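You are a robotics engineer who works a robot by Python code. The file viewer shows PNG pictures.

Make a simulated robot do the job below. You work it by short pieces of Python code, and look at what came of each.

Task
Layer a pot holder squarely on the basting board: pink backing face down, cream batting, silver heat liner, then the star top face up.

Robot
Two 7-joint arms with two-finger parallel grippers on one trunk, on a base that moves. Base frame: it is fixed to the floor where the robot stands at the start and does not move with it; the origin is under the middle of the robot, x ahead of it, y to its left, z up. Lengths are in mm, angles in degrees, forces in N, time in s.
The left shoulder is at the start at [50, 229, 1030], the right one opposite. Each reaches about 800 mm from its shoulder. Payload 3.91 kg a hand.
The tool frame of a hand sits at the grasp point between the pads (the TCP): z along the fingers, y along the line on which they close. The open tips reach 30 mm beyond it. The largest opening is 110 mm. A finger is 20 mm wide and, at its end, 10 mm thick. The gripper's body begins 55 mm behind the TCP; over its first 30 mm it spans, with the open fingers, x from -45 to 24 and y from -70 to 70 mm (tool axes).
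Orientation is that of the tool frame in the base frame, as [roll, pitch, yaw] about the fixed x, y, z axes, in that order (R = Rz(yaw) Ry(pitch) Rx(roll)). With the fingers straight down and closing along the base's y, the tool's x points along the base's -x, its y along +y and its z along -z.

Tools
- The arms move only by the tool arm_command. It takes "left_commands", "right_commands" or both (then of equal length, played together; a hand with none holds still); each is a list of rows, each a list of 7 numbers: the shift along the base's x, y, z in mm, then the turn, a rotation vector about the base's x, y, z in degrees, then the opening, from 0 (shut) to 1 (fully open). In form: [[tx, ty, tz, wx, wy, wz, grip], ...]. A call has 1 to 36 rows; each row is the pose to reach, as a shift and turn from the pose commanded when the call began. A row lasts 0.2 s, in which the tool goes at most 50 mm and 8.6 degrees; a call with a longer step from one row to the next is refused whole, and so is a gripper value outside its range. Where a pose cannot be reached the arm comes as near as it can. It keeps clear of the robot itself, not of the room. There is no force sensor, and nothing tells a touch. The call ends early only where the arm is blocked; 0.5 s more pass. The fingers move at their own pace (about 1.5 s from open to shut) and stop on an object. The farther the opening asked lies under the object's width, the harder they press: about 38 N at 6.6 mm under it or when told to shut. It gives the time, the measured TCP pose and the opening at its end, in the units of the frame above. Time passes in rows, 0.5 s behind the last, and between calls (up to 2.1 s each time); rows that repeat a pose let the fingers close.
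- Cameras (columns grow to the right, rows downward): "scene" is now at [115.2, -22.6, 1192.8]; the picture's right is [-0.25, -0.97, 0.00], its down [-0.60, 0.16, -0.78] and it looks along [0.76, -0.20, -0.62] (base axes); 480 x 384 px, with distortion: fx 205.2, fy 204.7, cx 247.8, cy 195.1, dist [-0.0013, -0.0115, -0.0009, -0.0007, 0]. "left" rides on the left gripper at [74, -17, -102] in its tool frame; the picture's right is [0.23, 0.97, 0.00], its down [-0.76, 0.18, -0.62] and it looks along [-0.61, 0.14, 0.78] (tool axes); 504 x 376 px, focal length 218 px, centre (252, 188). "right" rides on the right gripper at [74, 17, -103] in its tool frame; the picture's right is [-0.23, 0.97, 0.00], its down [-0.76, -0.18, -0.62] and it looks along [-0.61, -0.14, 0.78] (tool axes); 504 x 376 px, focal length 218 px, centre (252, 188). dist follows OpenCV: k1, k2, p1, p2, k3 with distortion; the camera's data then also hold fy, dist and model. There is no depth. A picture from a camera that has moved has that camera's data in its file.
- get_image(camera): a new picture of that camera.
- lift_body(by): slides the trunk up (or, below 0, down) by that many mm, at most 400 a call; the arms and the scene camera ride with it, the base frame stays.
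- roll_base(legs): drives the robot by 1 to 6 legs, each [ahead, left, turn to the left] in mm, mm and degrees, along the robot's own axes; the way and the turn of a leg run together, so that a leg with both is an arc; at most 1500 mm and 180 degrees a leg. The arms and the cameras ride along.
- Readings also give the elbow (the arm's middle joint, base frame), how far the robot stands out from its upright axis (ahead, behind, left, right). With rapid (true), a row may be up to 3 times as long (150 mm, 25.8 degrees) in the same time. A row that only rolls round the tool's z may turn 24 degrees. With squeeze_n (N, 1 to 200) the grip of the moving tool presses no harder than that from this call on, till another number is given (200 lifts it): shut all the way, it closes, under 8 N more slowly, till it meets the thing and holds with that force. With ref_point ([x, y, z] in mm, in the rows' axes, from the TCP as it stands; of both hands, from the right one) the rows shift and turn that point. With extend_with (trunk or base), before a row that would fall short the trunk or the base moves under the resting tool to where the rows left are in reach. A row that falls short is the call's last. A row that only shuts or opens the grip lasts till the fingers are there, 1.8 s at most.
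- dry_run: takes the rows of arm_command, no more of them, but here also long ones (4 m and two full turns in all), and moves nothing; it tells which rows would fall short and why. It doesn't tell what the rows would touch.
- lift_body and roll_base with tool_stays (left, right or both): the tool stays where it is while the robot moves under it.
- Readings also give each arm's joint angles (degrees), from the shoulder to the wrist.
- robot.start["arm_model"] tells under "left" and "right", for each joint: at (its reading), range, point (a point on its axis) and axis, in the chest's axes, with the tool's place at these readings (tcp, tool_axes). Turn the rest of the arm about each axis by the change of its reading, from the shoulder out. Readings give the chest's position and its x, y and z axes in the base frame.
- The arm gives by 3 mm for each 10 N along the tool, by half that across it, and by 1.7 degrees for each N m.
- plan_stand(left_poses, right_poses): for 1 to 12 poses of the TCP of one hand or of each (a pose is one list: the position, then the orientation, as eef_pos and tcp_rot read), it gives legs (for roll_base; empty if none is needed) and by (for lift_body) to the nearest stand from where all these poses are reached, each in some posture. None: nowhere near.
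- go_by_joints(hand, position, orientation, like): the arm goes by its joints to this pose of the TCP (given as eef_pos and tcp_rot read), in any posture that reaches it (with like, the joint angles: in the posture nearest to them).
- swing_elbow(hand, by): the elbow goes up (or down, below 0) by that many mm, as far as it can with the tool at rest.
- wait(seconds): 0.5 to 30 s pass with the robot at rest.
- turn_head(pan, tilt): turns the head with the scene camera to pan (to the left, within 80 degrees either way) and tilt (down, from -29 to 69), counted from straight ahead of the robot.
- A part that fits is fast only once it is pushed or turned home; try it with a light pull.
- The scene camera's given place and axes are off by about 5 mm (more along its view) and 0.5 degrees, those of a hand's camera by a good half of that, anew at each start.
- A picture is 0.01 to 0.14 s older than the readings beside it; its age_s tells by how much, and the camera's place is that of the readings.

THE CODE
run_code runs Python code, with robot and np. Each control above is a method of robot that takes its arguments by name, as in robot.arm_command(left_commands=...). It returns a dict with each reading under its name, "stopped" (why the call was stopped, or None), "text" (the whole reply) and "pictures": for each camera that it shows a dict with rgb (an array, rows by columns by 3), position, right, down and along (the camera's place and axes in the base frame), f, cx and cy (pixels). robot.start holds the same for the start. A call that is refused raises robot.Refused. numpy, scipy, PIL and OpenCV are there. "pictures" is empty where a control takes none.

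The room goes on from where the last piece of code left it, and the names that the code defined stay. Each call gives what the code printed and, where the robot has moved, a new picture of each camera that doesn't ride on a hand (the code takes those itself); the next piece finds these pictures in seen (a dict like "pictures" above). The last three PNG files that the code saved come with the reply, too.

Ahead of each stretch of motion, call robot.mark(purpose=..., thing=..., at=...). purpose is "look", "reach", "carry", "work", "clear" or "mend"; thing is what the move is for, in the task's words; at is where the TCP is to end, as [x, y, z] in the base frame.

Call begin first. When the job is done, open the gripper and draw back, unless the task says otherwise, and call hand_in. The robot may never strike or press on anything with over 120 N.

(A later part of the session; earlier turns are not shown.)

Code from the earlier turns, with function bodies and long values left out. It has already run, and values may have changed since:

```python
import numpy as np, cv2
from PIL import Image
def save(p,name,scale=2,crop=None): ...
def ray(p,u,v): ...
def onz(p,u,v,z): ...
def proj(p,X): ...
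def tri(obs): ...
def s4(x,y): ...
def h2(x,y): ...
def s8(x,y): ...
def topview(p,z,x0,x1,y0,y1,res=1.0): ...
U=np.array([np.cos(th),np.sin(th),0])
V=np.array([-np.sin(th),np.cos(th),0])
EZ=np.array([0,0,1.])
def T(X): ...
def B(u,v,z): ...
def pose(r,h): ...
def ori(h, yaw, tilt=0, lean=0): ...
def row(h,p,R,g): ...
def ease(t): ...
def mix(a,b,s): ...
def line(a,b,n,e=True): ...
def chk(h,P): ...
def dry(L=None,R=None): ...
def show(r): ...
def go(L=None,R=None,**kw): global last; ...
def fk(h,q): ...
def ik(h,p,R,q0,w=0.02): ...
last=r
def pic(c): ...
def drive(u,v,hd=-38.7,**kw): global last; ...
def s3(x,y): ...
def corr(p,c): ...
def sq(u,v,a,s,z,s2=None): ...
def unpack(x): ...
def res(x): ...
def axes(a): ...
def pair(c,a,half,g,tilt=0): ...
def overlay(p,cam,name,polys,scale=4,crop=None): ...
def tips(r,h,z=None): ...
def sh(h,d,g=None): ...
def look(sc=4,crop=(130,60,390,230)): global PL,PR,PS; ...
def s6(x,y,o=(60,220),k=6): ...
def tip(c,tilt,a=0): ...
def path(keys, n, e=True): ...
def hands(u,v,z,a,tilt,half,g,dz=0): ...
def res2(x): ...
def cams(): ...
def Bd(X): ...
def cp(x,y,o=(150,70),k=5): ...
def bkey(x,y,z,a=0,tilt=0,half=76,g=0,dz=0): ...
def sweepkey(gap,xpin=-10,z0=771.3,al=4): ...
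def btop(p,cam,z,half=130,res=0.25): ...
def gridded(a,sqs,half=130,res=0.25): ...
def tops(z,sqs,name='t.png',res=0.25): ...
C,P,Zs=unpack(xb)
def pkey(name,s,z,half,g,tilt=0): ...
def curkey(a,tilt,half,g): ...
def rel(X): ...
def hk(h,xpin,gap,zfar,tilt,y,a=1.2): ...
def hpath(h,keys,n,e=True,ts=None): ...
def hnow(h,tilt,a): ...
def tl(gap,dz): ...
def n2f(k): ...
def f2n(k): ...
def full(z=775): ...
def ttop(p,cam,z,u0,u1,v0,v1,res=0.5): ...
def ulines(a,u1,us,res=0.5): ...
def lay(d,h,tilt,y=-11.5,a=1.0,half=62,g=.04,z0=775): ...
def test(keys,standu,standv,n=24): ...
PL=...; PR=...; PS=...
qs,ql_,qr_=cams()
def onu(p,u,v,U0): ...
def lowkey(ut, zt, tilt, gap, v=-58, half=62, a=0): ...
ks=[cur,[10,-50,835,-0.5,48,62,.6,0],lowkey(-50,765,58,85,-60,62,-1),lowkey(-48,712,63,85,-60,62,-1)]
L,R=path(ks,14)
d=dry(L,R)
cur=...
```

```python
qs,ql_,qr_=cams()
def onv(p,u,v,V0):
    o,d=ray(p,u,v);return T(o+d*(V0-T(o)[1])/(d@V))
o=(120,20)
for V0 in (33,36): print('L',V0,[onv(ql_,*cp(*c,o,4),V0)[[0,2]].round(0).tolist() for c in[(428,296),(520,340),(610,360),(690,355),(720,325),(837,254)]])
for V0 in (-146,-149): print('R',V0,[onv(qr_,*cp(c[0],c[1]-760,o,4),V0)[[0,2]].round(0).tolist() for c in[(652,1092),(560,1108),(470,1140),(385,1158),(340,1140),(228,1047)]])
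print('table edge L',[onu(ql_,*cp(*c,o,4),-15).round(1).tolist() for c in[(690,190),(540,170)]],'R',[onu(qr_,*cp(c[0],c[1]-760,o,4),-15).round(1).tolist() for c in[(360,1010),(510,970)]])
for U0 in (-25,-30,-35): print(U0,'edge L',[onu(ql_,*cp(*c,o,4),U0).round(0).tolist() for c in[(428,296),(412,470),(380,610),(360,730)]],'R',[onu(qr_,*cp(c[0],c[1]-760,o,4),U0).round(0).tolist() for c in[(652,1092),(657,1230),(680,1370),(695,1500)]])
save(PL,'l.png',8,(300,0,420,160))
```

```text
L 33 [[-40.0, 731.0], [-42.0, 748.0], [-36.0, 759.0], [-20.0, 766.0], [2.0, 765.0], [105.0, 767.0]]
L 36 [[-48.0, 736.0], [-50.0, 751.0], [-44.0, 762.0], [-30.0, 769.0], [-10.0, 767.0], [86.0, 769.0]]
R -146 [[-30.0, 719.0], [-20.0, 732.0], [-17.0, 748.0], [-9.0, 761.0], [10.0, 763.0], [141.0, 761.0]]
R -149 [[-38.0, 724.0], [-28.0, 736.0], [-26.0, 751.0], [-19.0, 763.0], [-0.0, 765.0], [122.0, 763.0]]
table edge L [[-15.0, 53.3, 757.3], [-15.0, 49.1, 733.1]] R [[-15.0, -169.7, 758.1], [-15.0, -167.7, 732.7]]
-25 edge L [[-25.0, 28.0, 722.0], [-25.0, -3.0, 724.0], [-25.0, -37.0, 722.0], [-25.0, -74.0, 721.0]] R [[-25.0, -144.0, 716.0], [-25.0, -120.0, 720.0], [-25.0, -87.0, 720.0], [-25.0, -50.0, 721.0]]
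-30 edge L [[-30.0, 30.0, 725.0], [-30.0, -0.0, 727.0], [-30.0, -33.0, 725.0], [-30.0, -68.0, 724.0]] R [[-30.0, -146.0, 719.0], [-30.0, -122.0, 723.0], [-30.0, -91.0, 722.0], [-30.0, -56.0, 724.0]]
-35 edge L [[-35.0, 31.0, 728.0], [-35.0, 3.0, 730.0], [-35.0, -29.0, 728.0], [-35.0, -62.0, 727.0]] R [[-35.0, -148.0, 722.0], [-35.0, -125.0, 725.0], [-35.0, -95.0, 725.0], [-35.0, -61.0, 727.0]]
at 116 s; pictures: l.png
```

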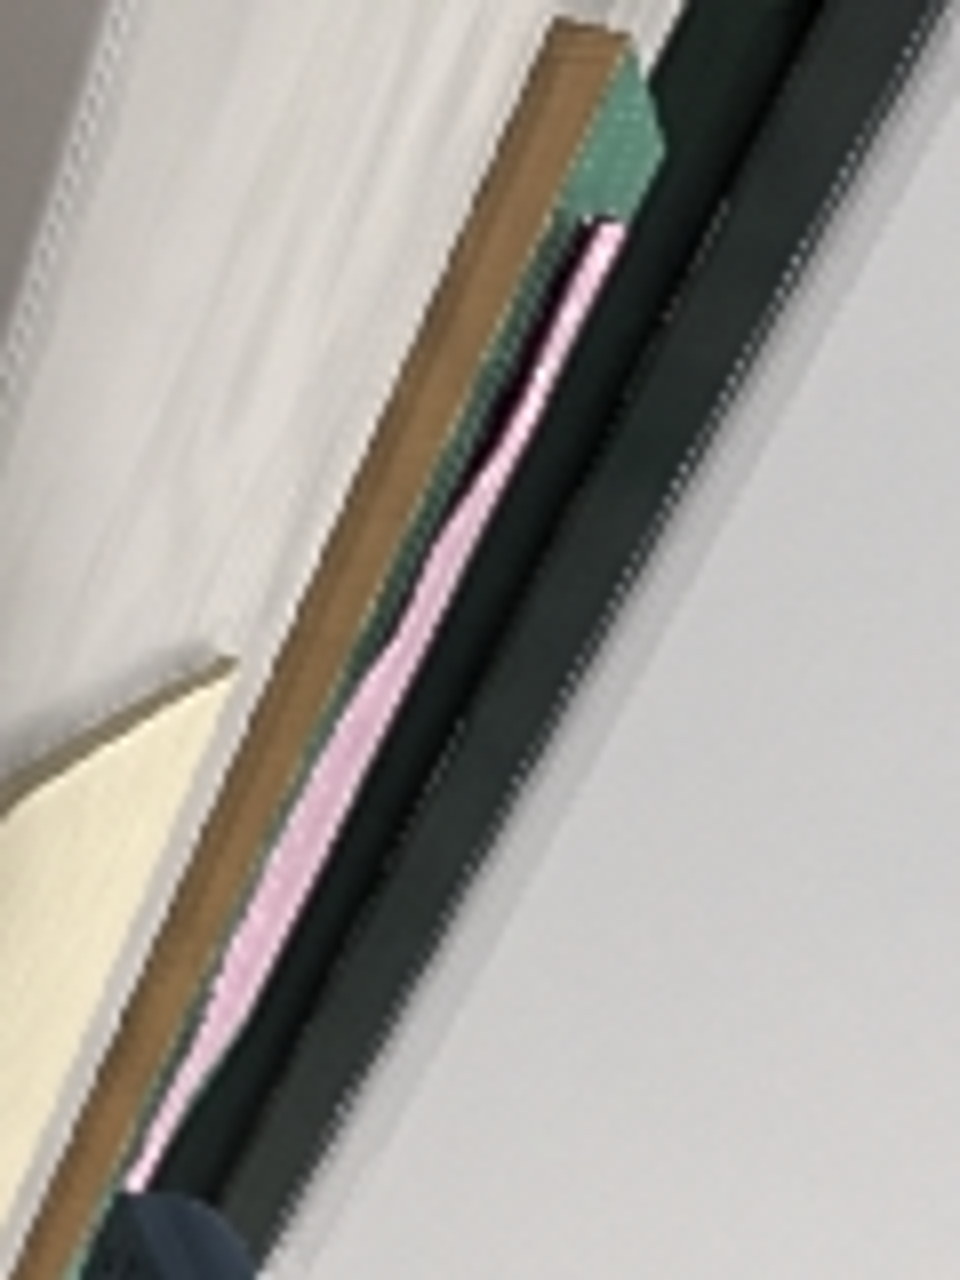

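```python
print('apron',[onu(ql_,*cp(310,200,o,4),U0).round(0).tolist() for U0 in(-5,0,5,10,15,25)])
print('apron',[onu(qs,*s6(120,568,(120,200),6),U0).round(0).tolist() for U0 in(-5,0,5,10,15,25)])
lk=lambda u,z,t,g: lowkey(u,z,t,g,-59,62,-1)
ks=[cur,lk(-25,709,67,85),lk(-8,711,72,80),lk(-10,720,74,74),lk(-21,727,76,66),lk(-29,736,77,58),lk(-35,749,77,48),lk(-38,763,77,40)]
L,R=path(ks,14);print(chk('left',L));d=dry(L,R)
```

```text
apron [[-5.0, 29.0, 682.0], [0.0, 28.0, 679.0], [5.0, 26.0, 675.0], [10.0, 25.0, 671.0], [15.0, 23.0, 667.0], [25.0, 21.0, 660.0]]
apron [[-5.0, 113.0, 709.0], [0.0, 117.0, 700.0], [5.0, 120.0, 692.0], [10.0, 123.0, 683.0], [15.0, 126.0, 675.0], [25.0, 133.0, 658.0]]
(np.float64(9.754905255029447), np.float64(3.120451764147478))
every row is in reach
at 116 s; pictures: scene
```

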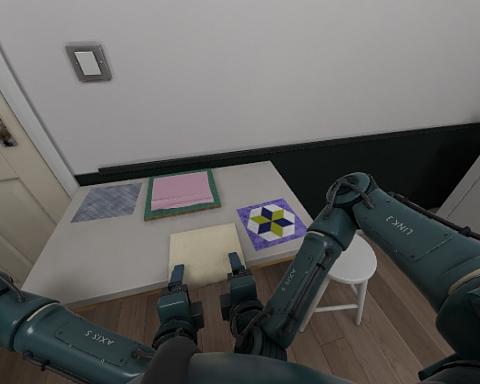

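```python
ks=[cur,lk(-25,708,67,85),lk(-5,709,72,80),lk(-7,718,74,74),lk(-19,726,76,66),lk(-27,735,77,58),lk(-33,749,77,48),lk(-36,763,77,40)]
L,R=path(ks,15);d=dry(L,R)
if 'every row' in d['text']:
    robot.mark(purpose='reach',thing='cream batting',at=L[-1][0].tolist())
    r=go(L,R);cur=ks[-1]
    look(5,(150,50,360,200))
```

```text
every row is in reach
left T [-59.6   3.  788.9] cmdT [-59.6   3.5 789.2] rot err 0.33 gap 40.5 q [54.6, 23.5, -113.8, 129.2, -32.8, -112.2, 11.1] elb [-128.  286.  871.]
right T [ -59.6 -118.8  788.6] cmdT [ -61.8 -120.5  789.2] rot err 0.3 gap 40.6 q [55.8, 23.2, -115.3, 129.3, -31.9, -115.2, 12.7] elb [-123. -388.  875.]
stopped None clock 119.6 base [115.7, 93.1, -38.7] chest z 1048.3
at 120 s; pictures: scene, h.png
```

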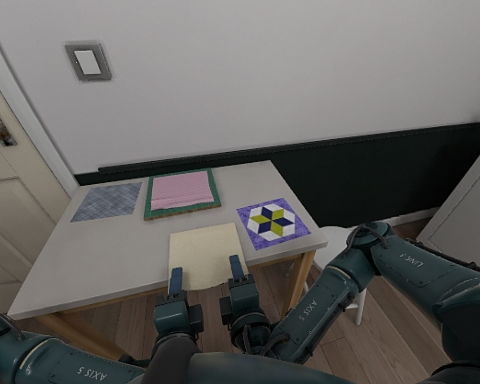

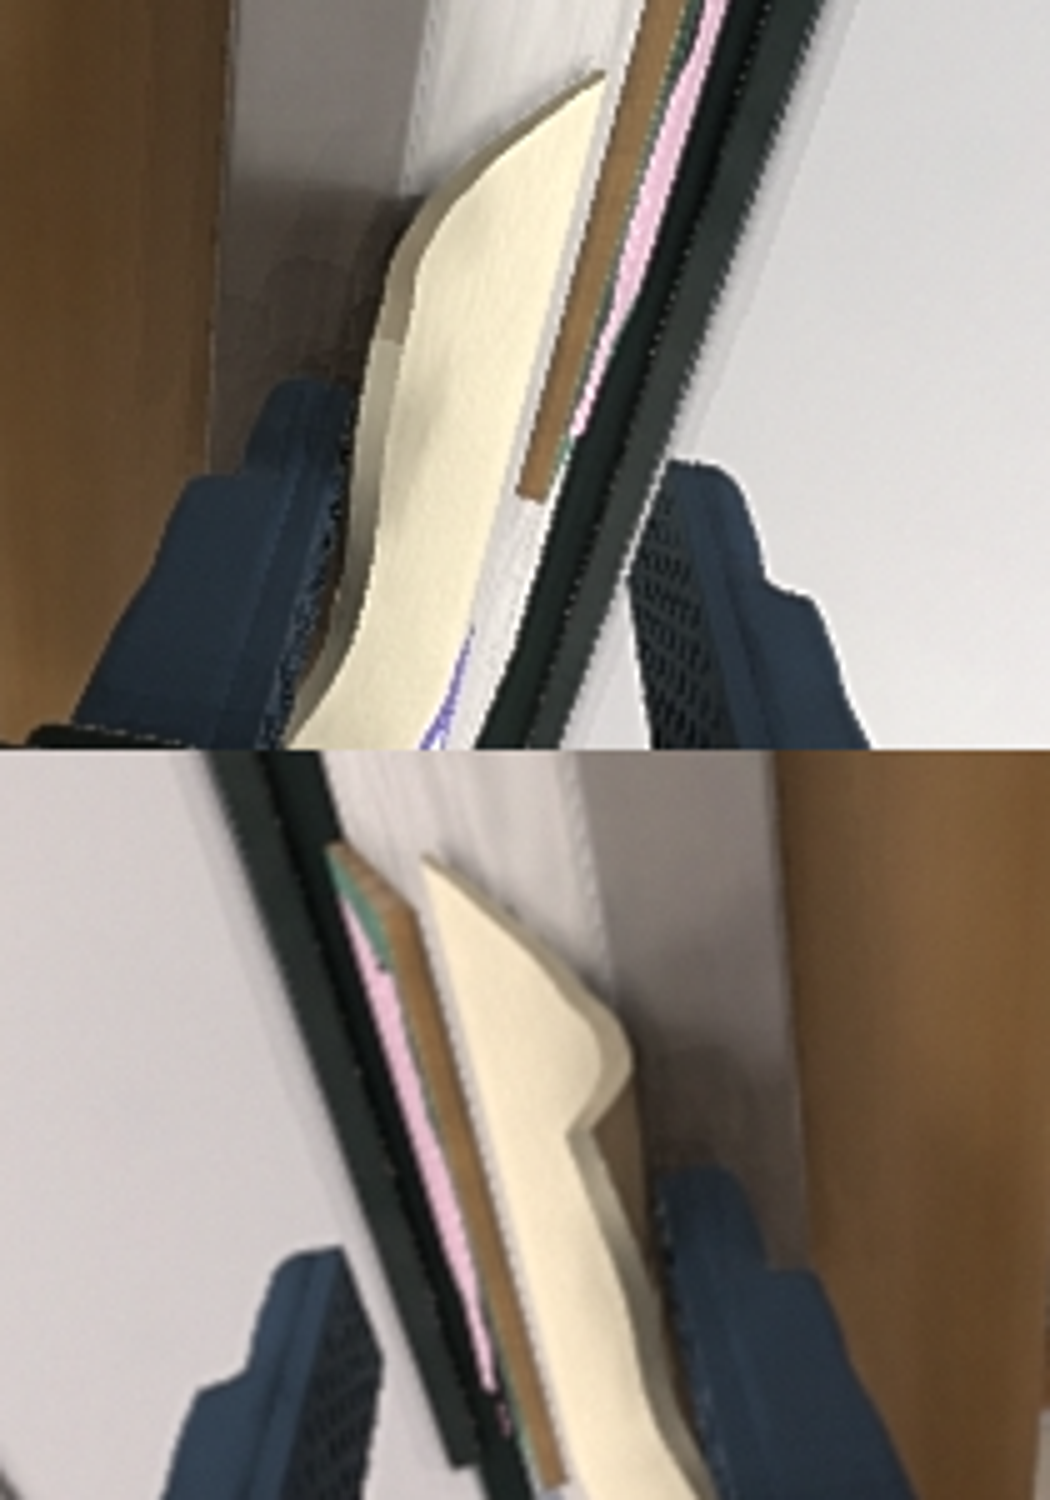

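```python
k=lk(-36,764,77,1.5)
L,R=path([cur,k],4,False);L+=[L[-1]];R+=[R[-1]]
robot.mark(purpose='work',thing='cream batting',at=L[-1][0].tolist())
r=go(L,R);cur=k
look(5,(150,50,360,200));save(PS,'s.png',8,(150,205,270,320))
```

```text
left T [-64.6   3.9 772.5] cmdT [-64.    3.5 771.5] rot err 0.22 gap 2.7 q [47.0, 25.4, -110.3, 126.4, -39.3, -107.9, 8.2] elb [-155.  291.  849.]
right T [ -65.3 -119.6  771.8] cmdT [ -66.1 -120.5  771.5] rot err 0.17 gap 2.8 q [47.4, 25.6, -110.9, 126.7, -38.8, -110.2, 9.0] elb [-154. -401.  849.]
stopped None clock 120.9 base [115.7, 93.1, -38.7] chest z 1050.7
at 121 s; pictures: scene, h.png, s.png
```

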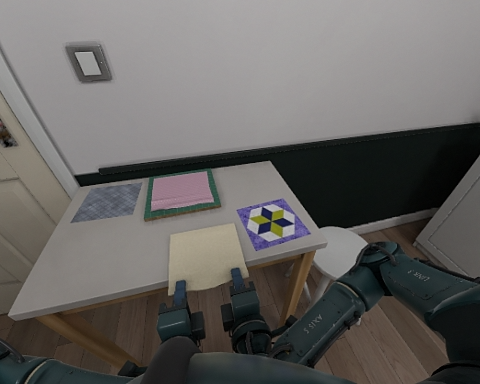

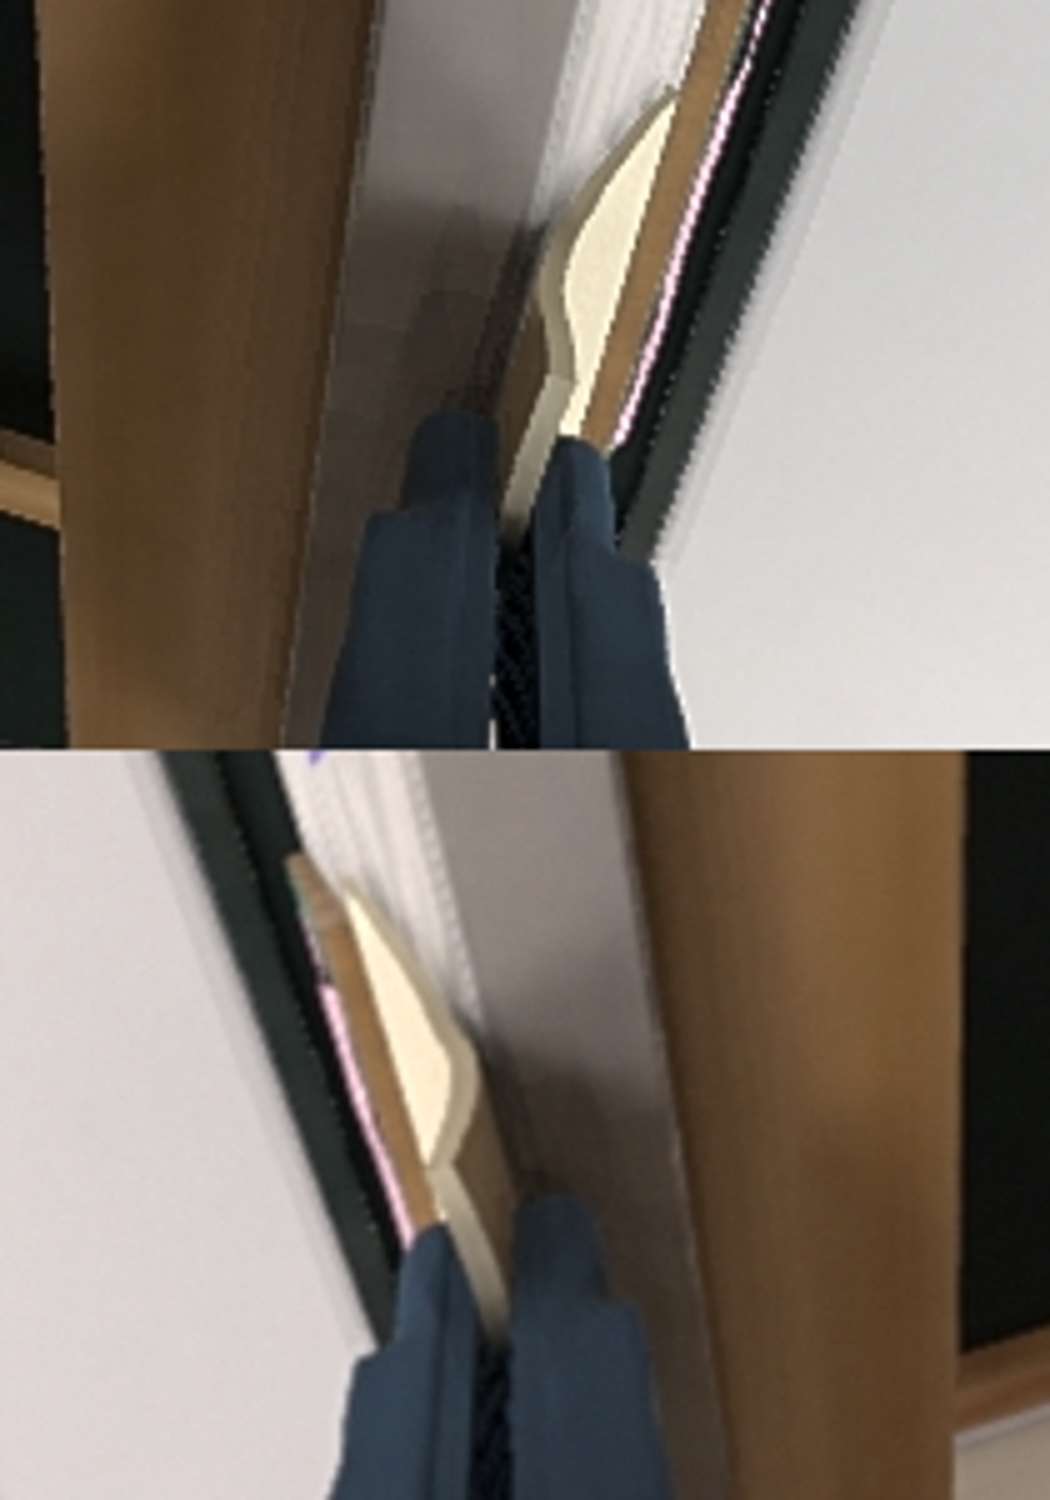

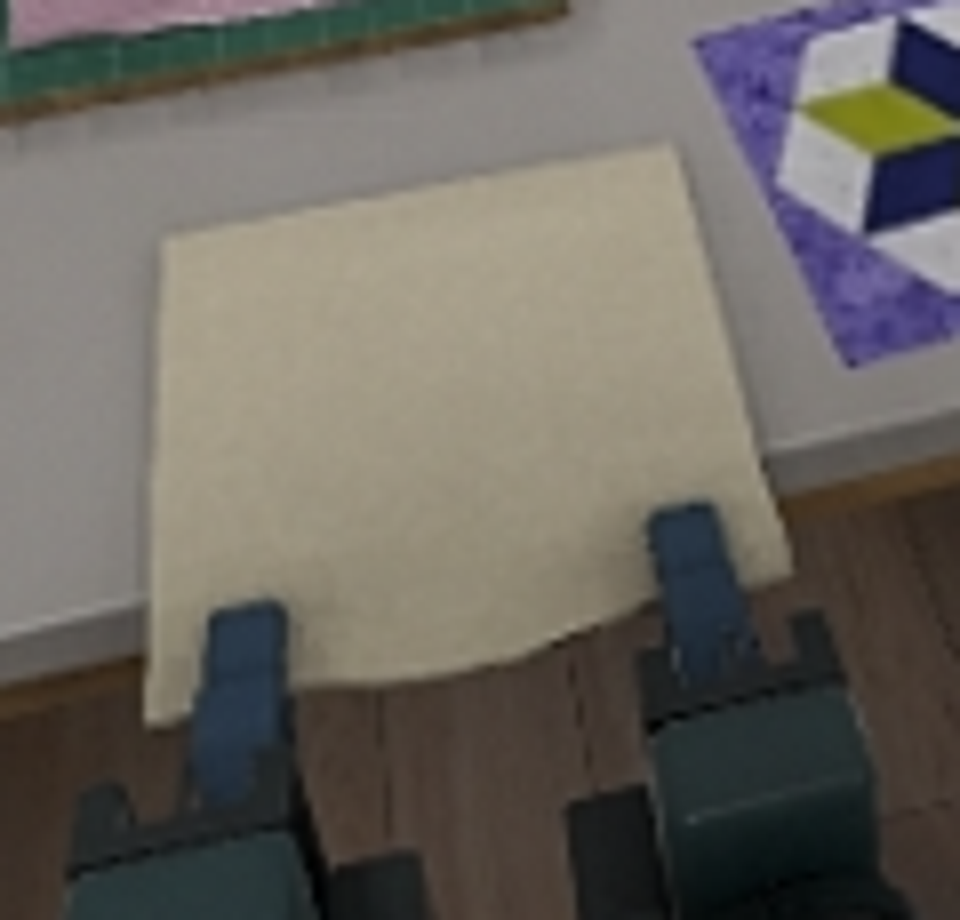

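```python
qs,ql_,qr_=cams();o=(150,205)
def reltip(X):
    pl=np.mean(tips(last,'left'),(0,1));pr=np.mean(tips(last,'right'),(0,1));m=(pl+pr)/2;e2=(pl-pr)*[1,1,0];e2/=np.linalg.norm(e2);e1=np.cross(e2,EZ)
    return np.array([(X-m)@e1,(X-m)@e2]).round(1)
print([reltip(onz(qs,*s6(*c,o,8),z)) for c,z in[((161,240),763.5),((673,145),763.5),((145,727),773),((793,572),773)]])
g=1.5/110
ks=[cur,[-18,-58,825,-1,72,62,g,0],[30,-52,892,-0.6,66,62,g,0],[110,-40,945,0,62,62,g,0],[250,-18,962,0.6,62,62,g,0],bkey(76,0.5,956,0,64,62,g)]
L,R=path(ks,26);print(chk('left',L),chk('right',R));d=dry(L,R)
if 'every row' in d['text']:
    robot.mark(purpose='carry',thing='cream batting',at=L[-1][0].tolist())
    r=go(L,R);cur=ks[-1]
    look(2,(0,0,504,280));save(PS,'s.png',8,(120,110,250,240))
```

```text
[array([156.4,  92.1]), array([155.6, -91.2]), array([-25.2,  89.2]), array([-26.2, -88.6])]
(np.float64(31.34201311474416), np.float64(1.8881659567721738)) (np.float64(31.674110525995506), np.float64(1.8881659567721787))
every row is in reach
left T [364.1  55.8 970.3] cmdT [365.   57.  969.2] rot err 0.16 gap 2.7 q [74.8, 6.9, -51.5, 50.2, 15.0, -53.3, -48.1] elb [-62. 197. 981.]
right T [367.9 -65.  970.1] cmdT [367.4 -66.9 969.2] rot err 0.02 gap 2.8 q [80.4, -9.5, -51.0, 30.1, 10.2, -47.4, -46.0] elb [ -64. -220. 1014.]
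stopped None clock 126.7 base [115.7, 93.1, -38.7] chest z 1051.0
at 127 s; pictures: scene, h.png, s.png
```

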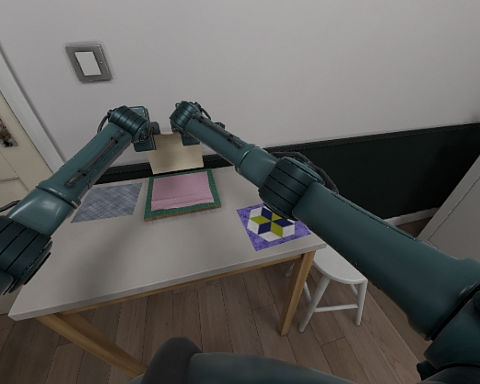

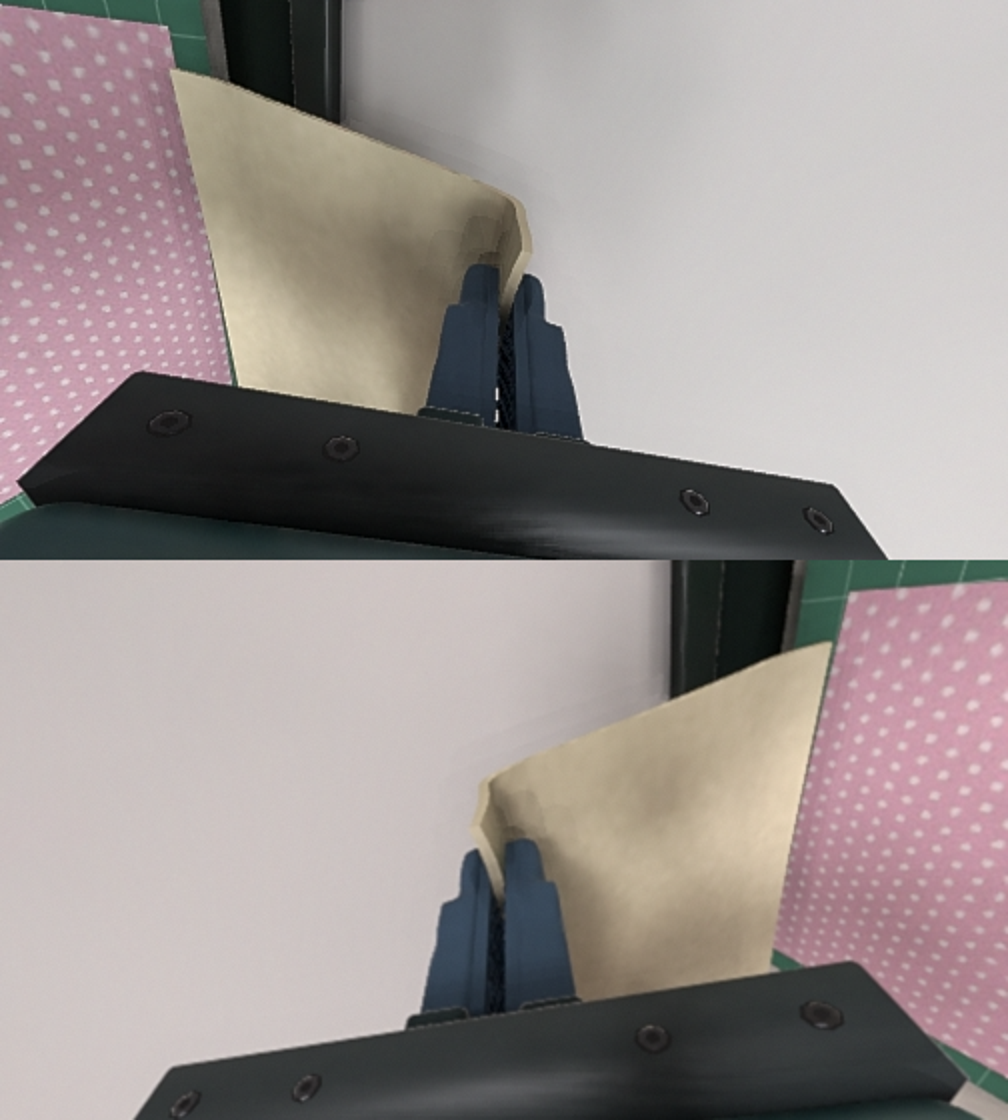

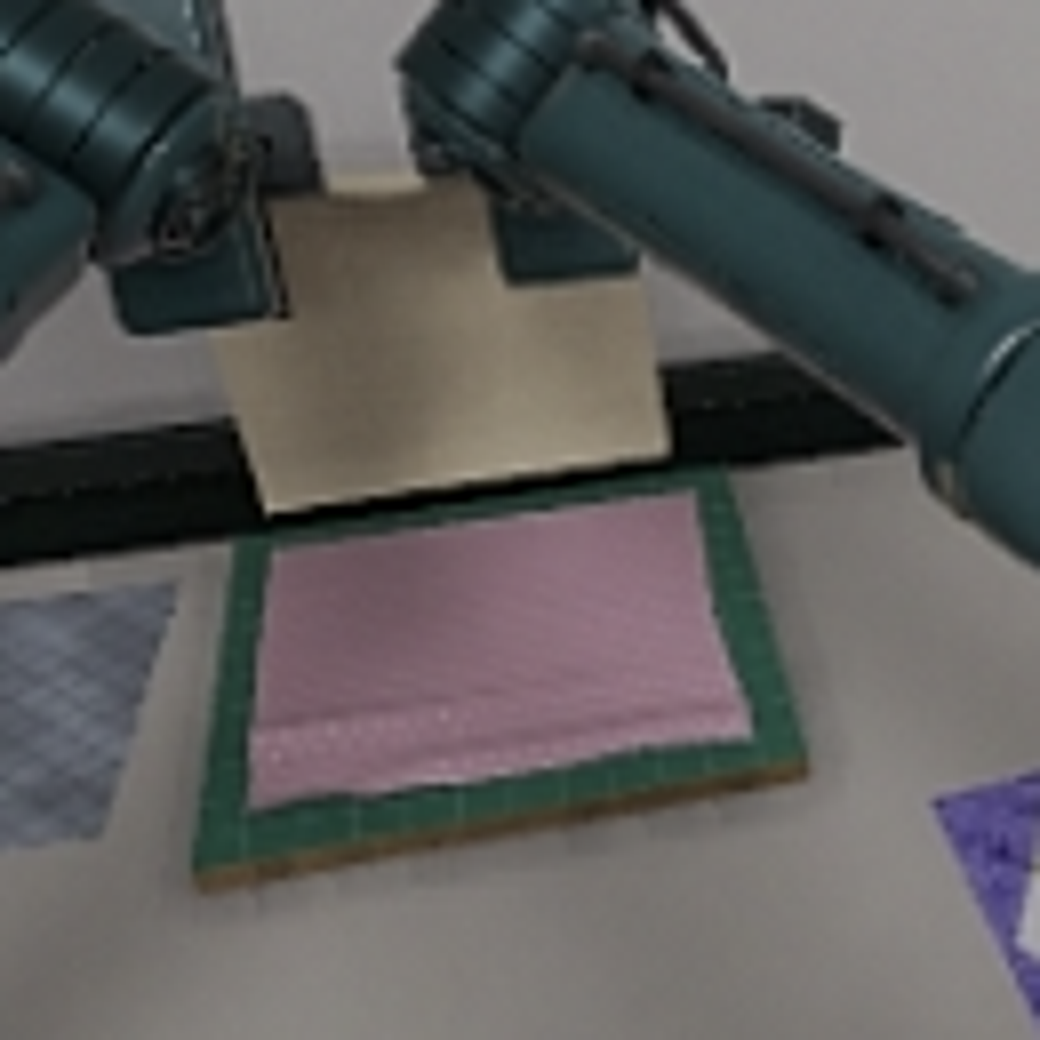

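```python
qs,ql_,qr_=cams();o=(120,110)
X,e=tri([(qs,*s6(267,517,o,8)),(ql_,*h2(170,69)),(qr_,*h2(771,962-560))]);print(Bd(X).round(1),np.round(e,1))
X,e=tri([(qs,*s6(267,517,o,8)),(ql_,*h2(170,69))]);print(Bd(X).round(1),np.round(e,1))
X,e=tri([(qs,*s6(672,454,o,8)),(qr_,*h2(831,641-560))]);print(Bd(X).round(1),np.round(e,1))
print('pink',[Bd(x)[:2].round(1) for x in (onz(ql_,*h2(167,27),772.8),onz(qr_,*h2(849,592-560),772.8),onz(qs,*s6(270,550,o,8),772.8),onz(qs,*s6(696,490,o,8),772.8),onz(qs,*s6(753,738,o,8),772.8),onz(qs,*s6(246,811,o,8),772.8))])
print('board',[Bd(onz(qs,*s6(*c,o,8),771.8))[:2].round(1) for c in[(235,540),(725,465),(808,763),(191,872)]])
print([Bd(np.mean(tips(last,h),(0,1))).round(1) for h in('left','right')])
for Y in (91,): print([Bd(onv(ql_,*h2(*c),T(B(*P['board'][:2],0))[1]+Y+2))[[0,2]].round(0).tolist() for c in[(170,69),(215,80),(300,112),(400,153),(510,200)]])
```

```text
[ 81.7  91.5 797.5] [4.3 0.7 3.7]
[ 76.3  92.6 804.6] [0.1 0.1]
[ 74.8 -90.  808.2] [0.5 0.5]
pink [array([ 99.6, 101.2]), array([ 94.3, -99.5]), array([ 99.8, 101.4]), array([ 97.6, -99.5]), array([-99.4, -97.1]), array([-88.4,  99. ])]
board [array([115. , 118.4]), array([ 119.2, -116.9]), array([-119.8, -116.1]), array([-116.8,  116.7])]
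[array([ 75.1,  61.4, 957.2]), array([ 76.6, -59.6, 956.9])]
[[-505.0, 800.0], [-498.0, 813.0], [-497.0, 855.0], [-500.0, 903.0], [-503.0, 949.0]]
at 127 s; pictures: none, as the robot has not moved
```

```python
xe=90
def lay(d,h,tilt,y=0.0,a=-0.8,half=62,g=1.5/110,z0=774.5): return bkey(xe-d,y,z0+h,a,tilt,half,g)
ks=[cur,lay(-1,160,71,y=-0.8),lay(3,148,71,y=-0.8),lay(24,138,68,y=-0.6),lay(58,112,63,y=-0.3),lay(92,81,57),lay(120,50,50,y=0.5)]
L,R=path(ks,17);print(chk('left',L),chk('right',R));d=dry(L,R)
def fullb(z,s,c=(0.3,0.8)):
    look(3,(80,20,430,230))
    tops(z,[(0,0,235,(255,255,0)),(*c,s,(255,0,0))])
if 'every row' in d['text']:
    robot.mark(purpose='carry',thing='cream batting',at=L[-1][0].tolist())
    r=go(L,R);cur=ks[-1]
    fullb(776.3,183)
```

```text
(np.float64(16.46340208210745), np.float64(2.565406932728409)) (np.float64(16.46340208210745), np.float64(2.565406932728409))
every row is in reach
left T [263.9  54.9 844.4] cmdT [263.9  55.5 843.8] rot err 0.1 gap 2.7 q [58.6, 17.3, -54.4, 76.9, 18.0, -68.9, -42.1] elb [-99. 250. 904.]
right T [266.4 -68.1 844.4] cmdT [264.5 -68.5 843.8] rot err 0.43 gap 2.8 q [61.8, 3.2, -57.3, 65.5, 12.4, -69.3, -38.0] elb [ -85. -284.  915.]
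stopped None clock 131.3 base [115.7, 93.1, -38.7] chest z 1049.1
at 132 s; pictures: scene, h.png, t.png
```

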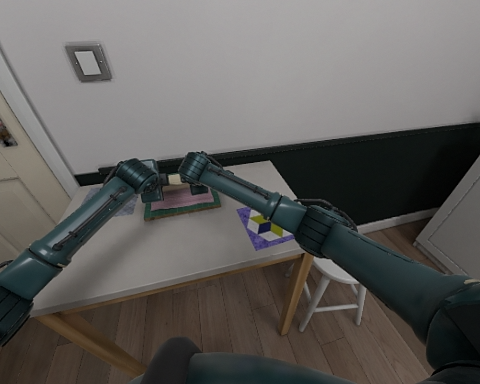

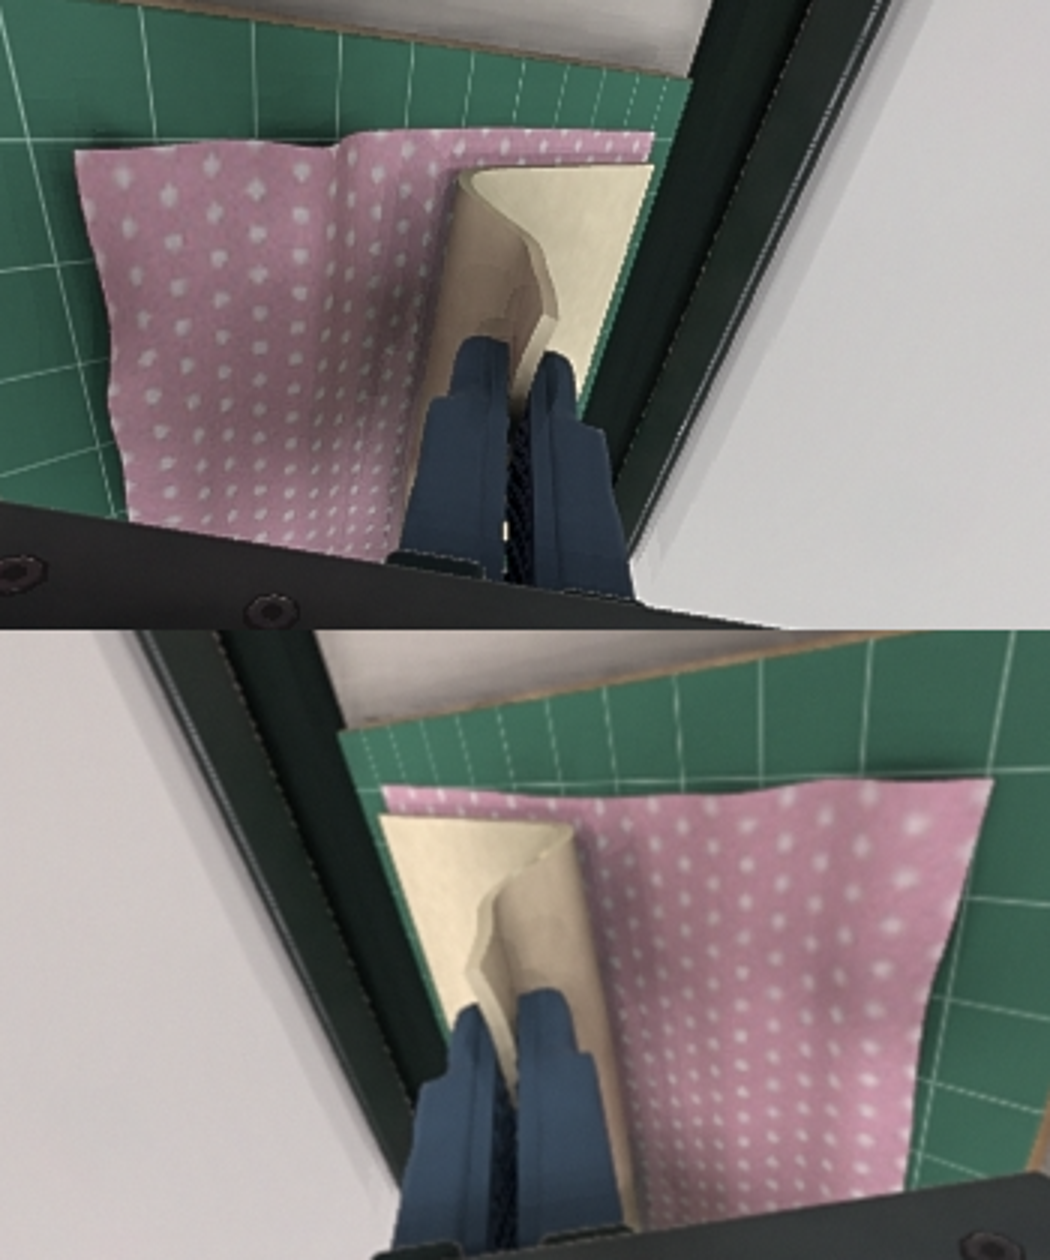

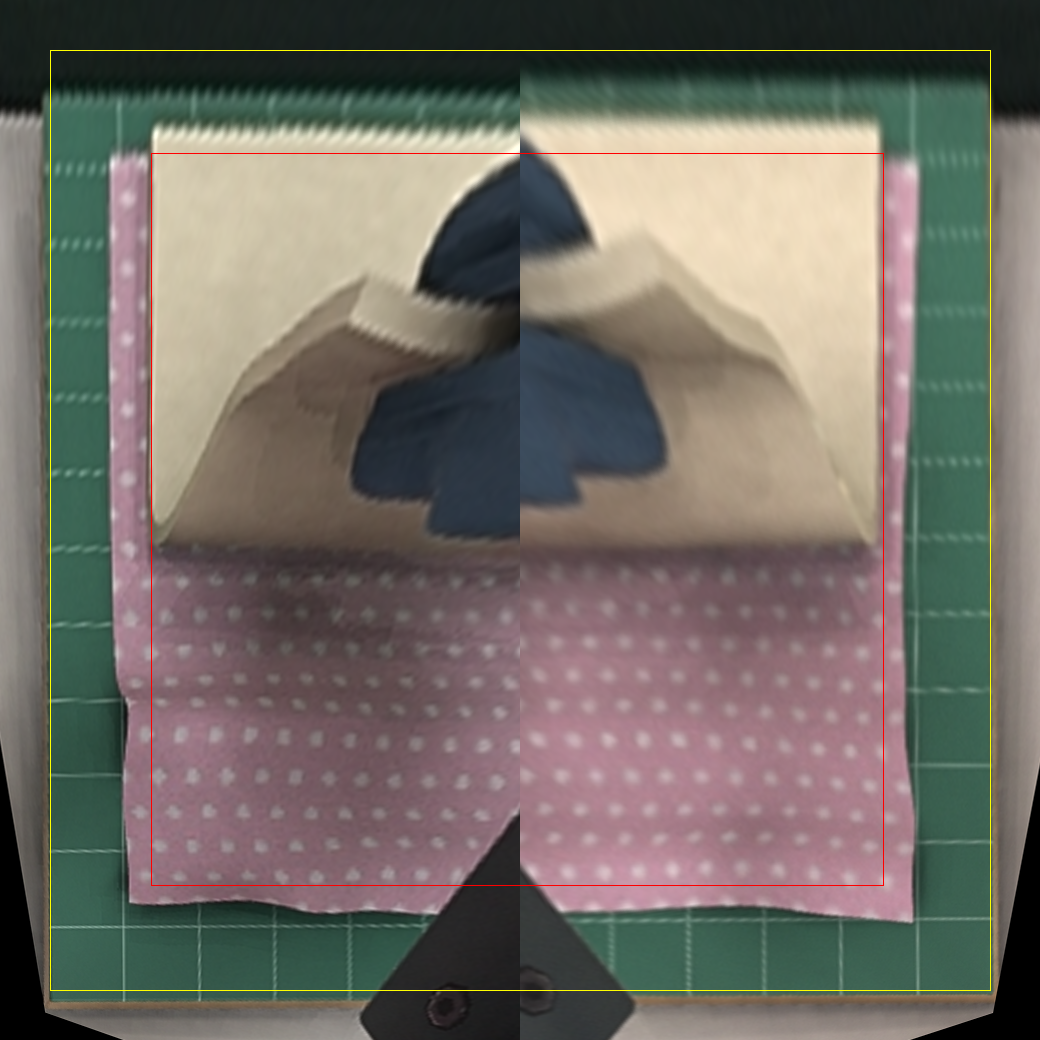

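```python
ks=[cur,lay(135,47,48,y=0.8),lay(146,27,45,y=0.8)]
L,R=path(ks,6);d=dry(L,R)
if 'every row' in d['text']:
    r=go(L,R);cur=ks[-1]
    fullb(776.3,183)
    Image.fromarray(gridded(np.concatenate([btop(PL,'left',772.5)[:,:520],btop(PR,'right',772.5)[:,520:]],1),[(0,0,235,(255,255,0)),(0,0,200,(0,255,255))])).save('u.png')
```

```text
every row is in reach
left T [238.8  53.6 823. ] cmdT [239.7  55.3 822.7] rot err 0.14 gap 2.7 q [56.3, 18.5, -54.5, 80.6, 20.6, -73.3, -42.0] elb [-110.  259.  894.]
right T [241.4 -68.5 822.1] cmdT [240.3 -68.7 822.7] rot err 0.16 gap 2.8 q [59.4, 4.3, -57.0, 69.4, 15.0, -74.0, -38.5] elb [ -94. -289.  899.]
stopped None clock 134.9 base [115.7, 93.1, -38.7] chest z 1049.1
at 135 s; pictures: scene, h.png, t.png, u.png
```

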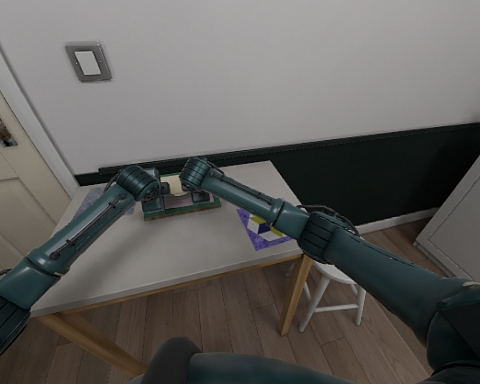

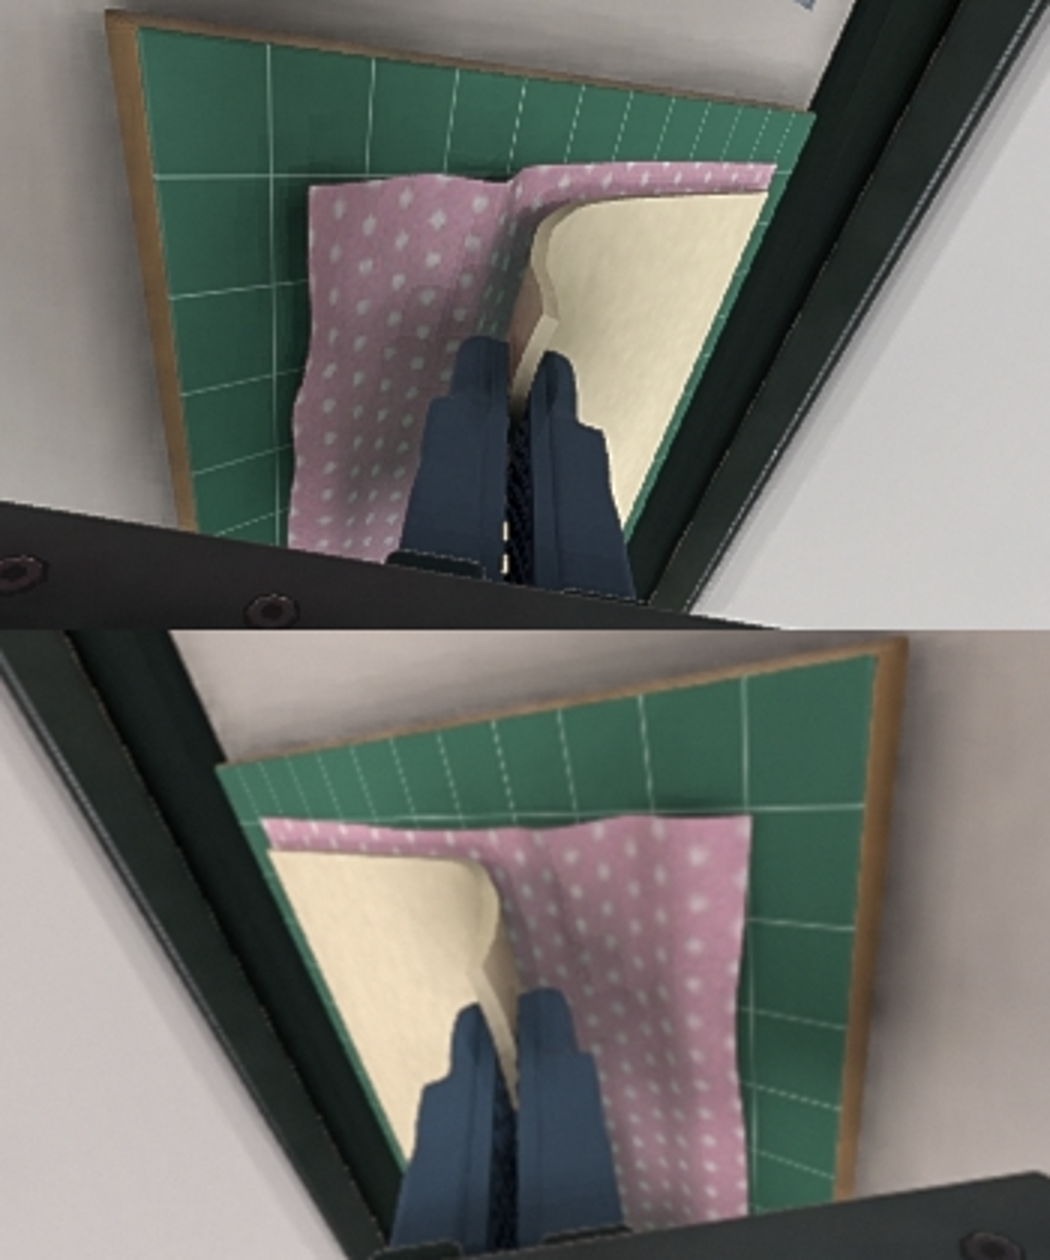

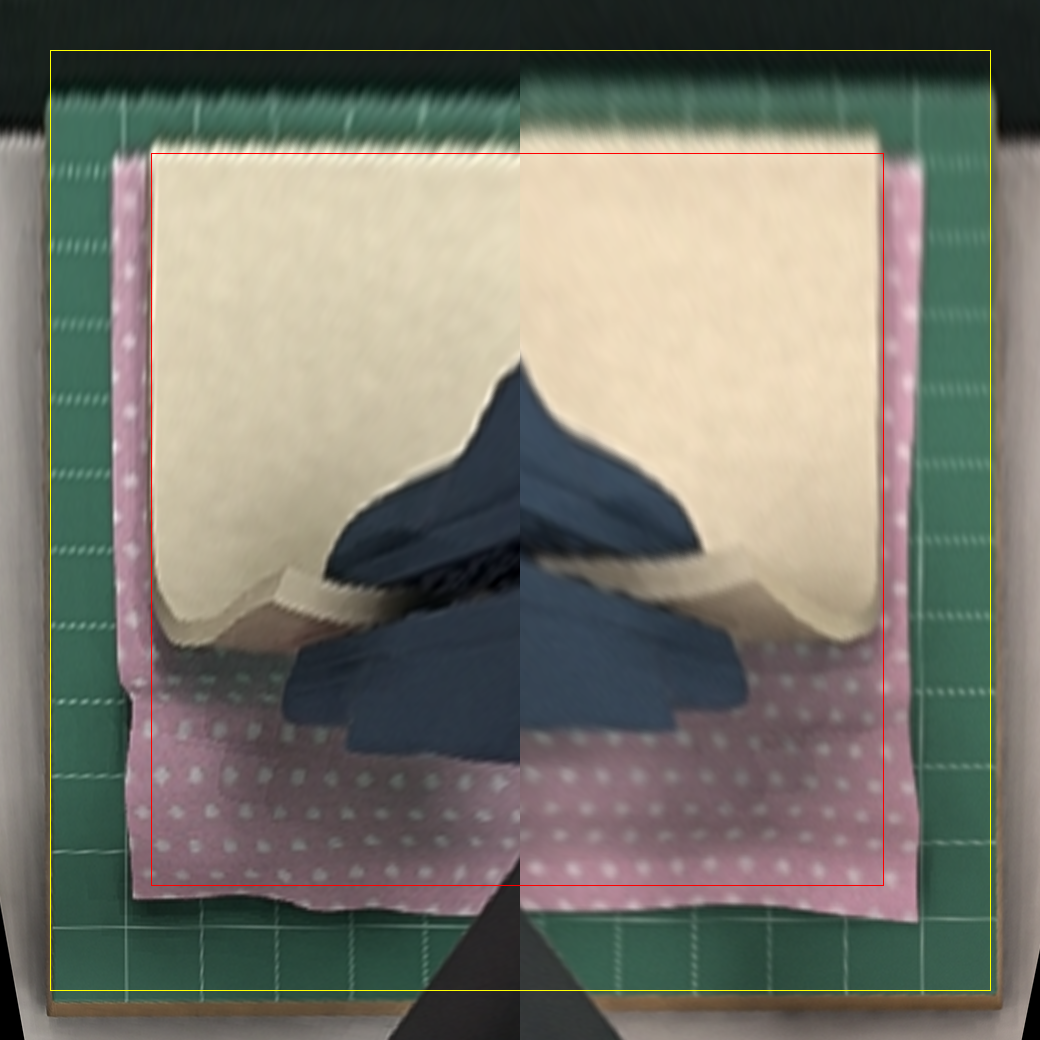

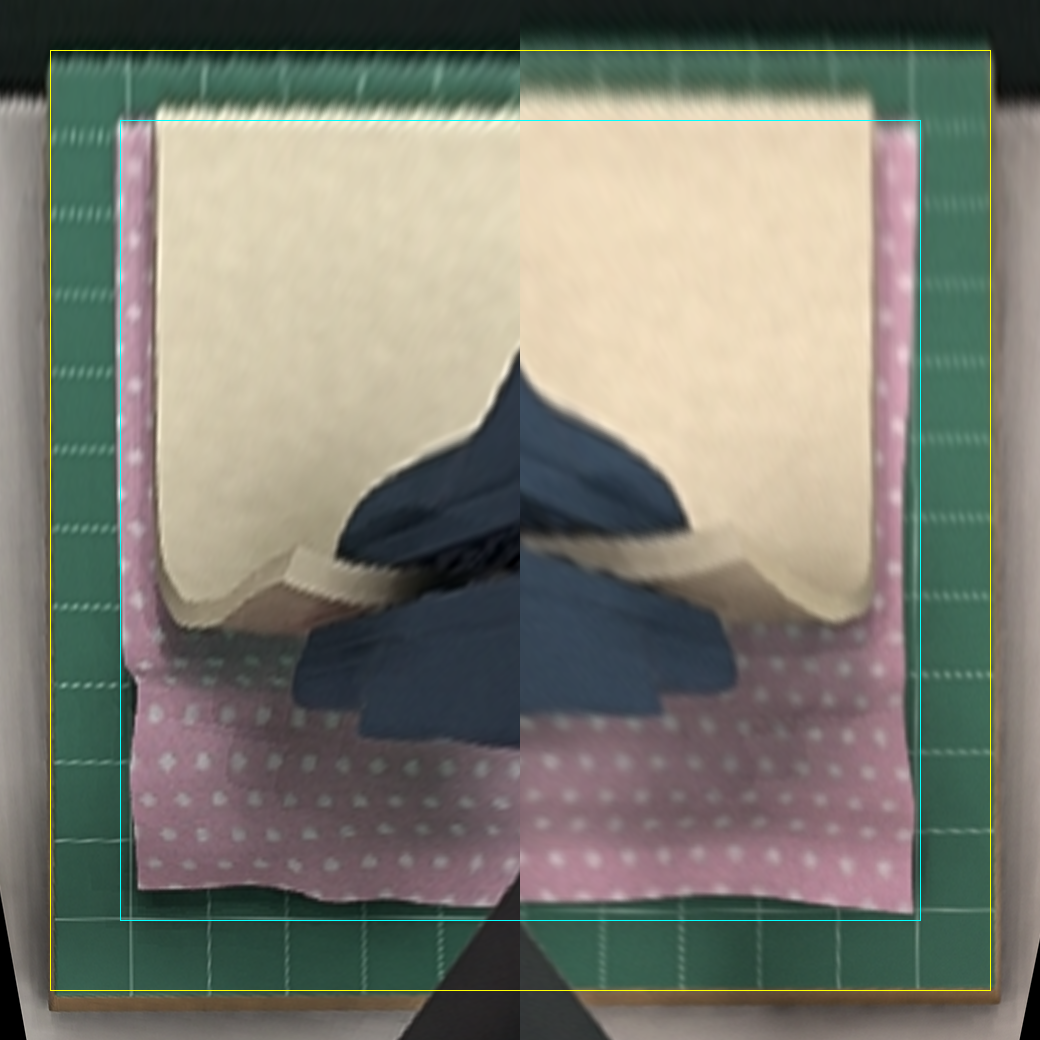

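```python
ks=[cur,lay(152,16,33,y=0.8),lay(152,8.5,21,y=0.8)]
L,R=path(ks,7);d=dry(L,R)
if 'every row' in d['text']:
    r=go(L,R);cur=ks[-1]
    fullb(776.3,183)
```

```text
every row is in reach
left T [244.3  55.8 811.1] cmdT [244.1  55.2 811. ] rot err 0.13 gap 2.7 q [66.1, 9.2, -51.0, 56.6, 38.4, -85.2, -56.2] elb [-78. 209. 933.]
right T [244.9 -68.2 809.6] cmdT [244.7 -68.8 811. ] rot err 0.34 gap 2.8 q [69.7, -6.1, -50.3, 41.4, 32.4, -81.8, -54.1] elb [ -72. -234.  954.]
stopped None clock 137.3 base [115.7, 93.1, -38.7] chest z 1049.1
at 137 s; pictures: scene, h.png, t.png
```

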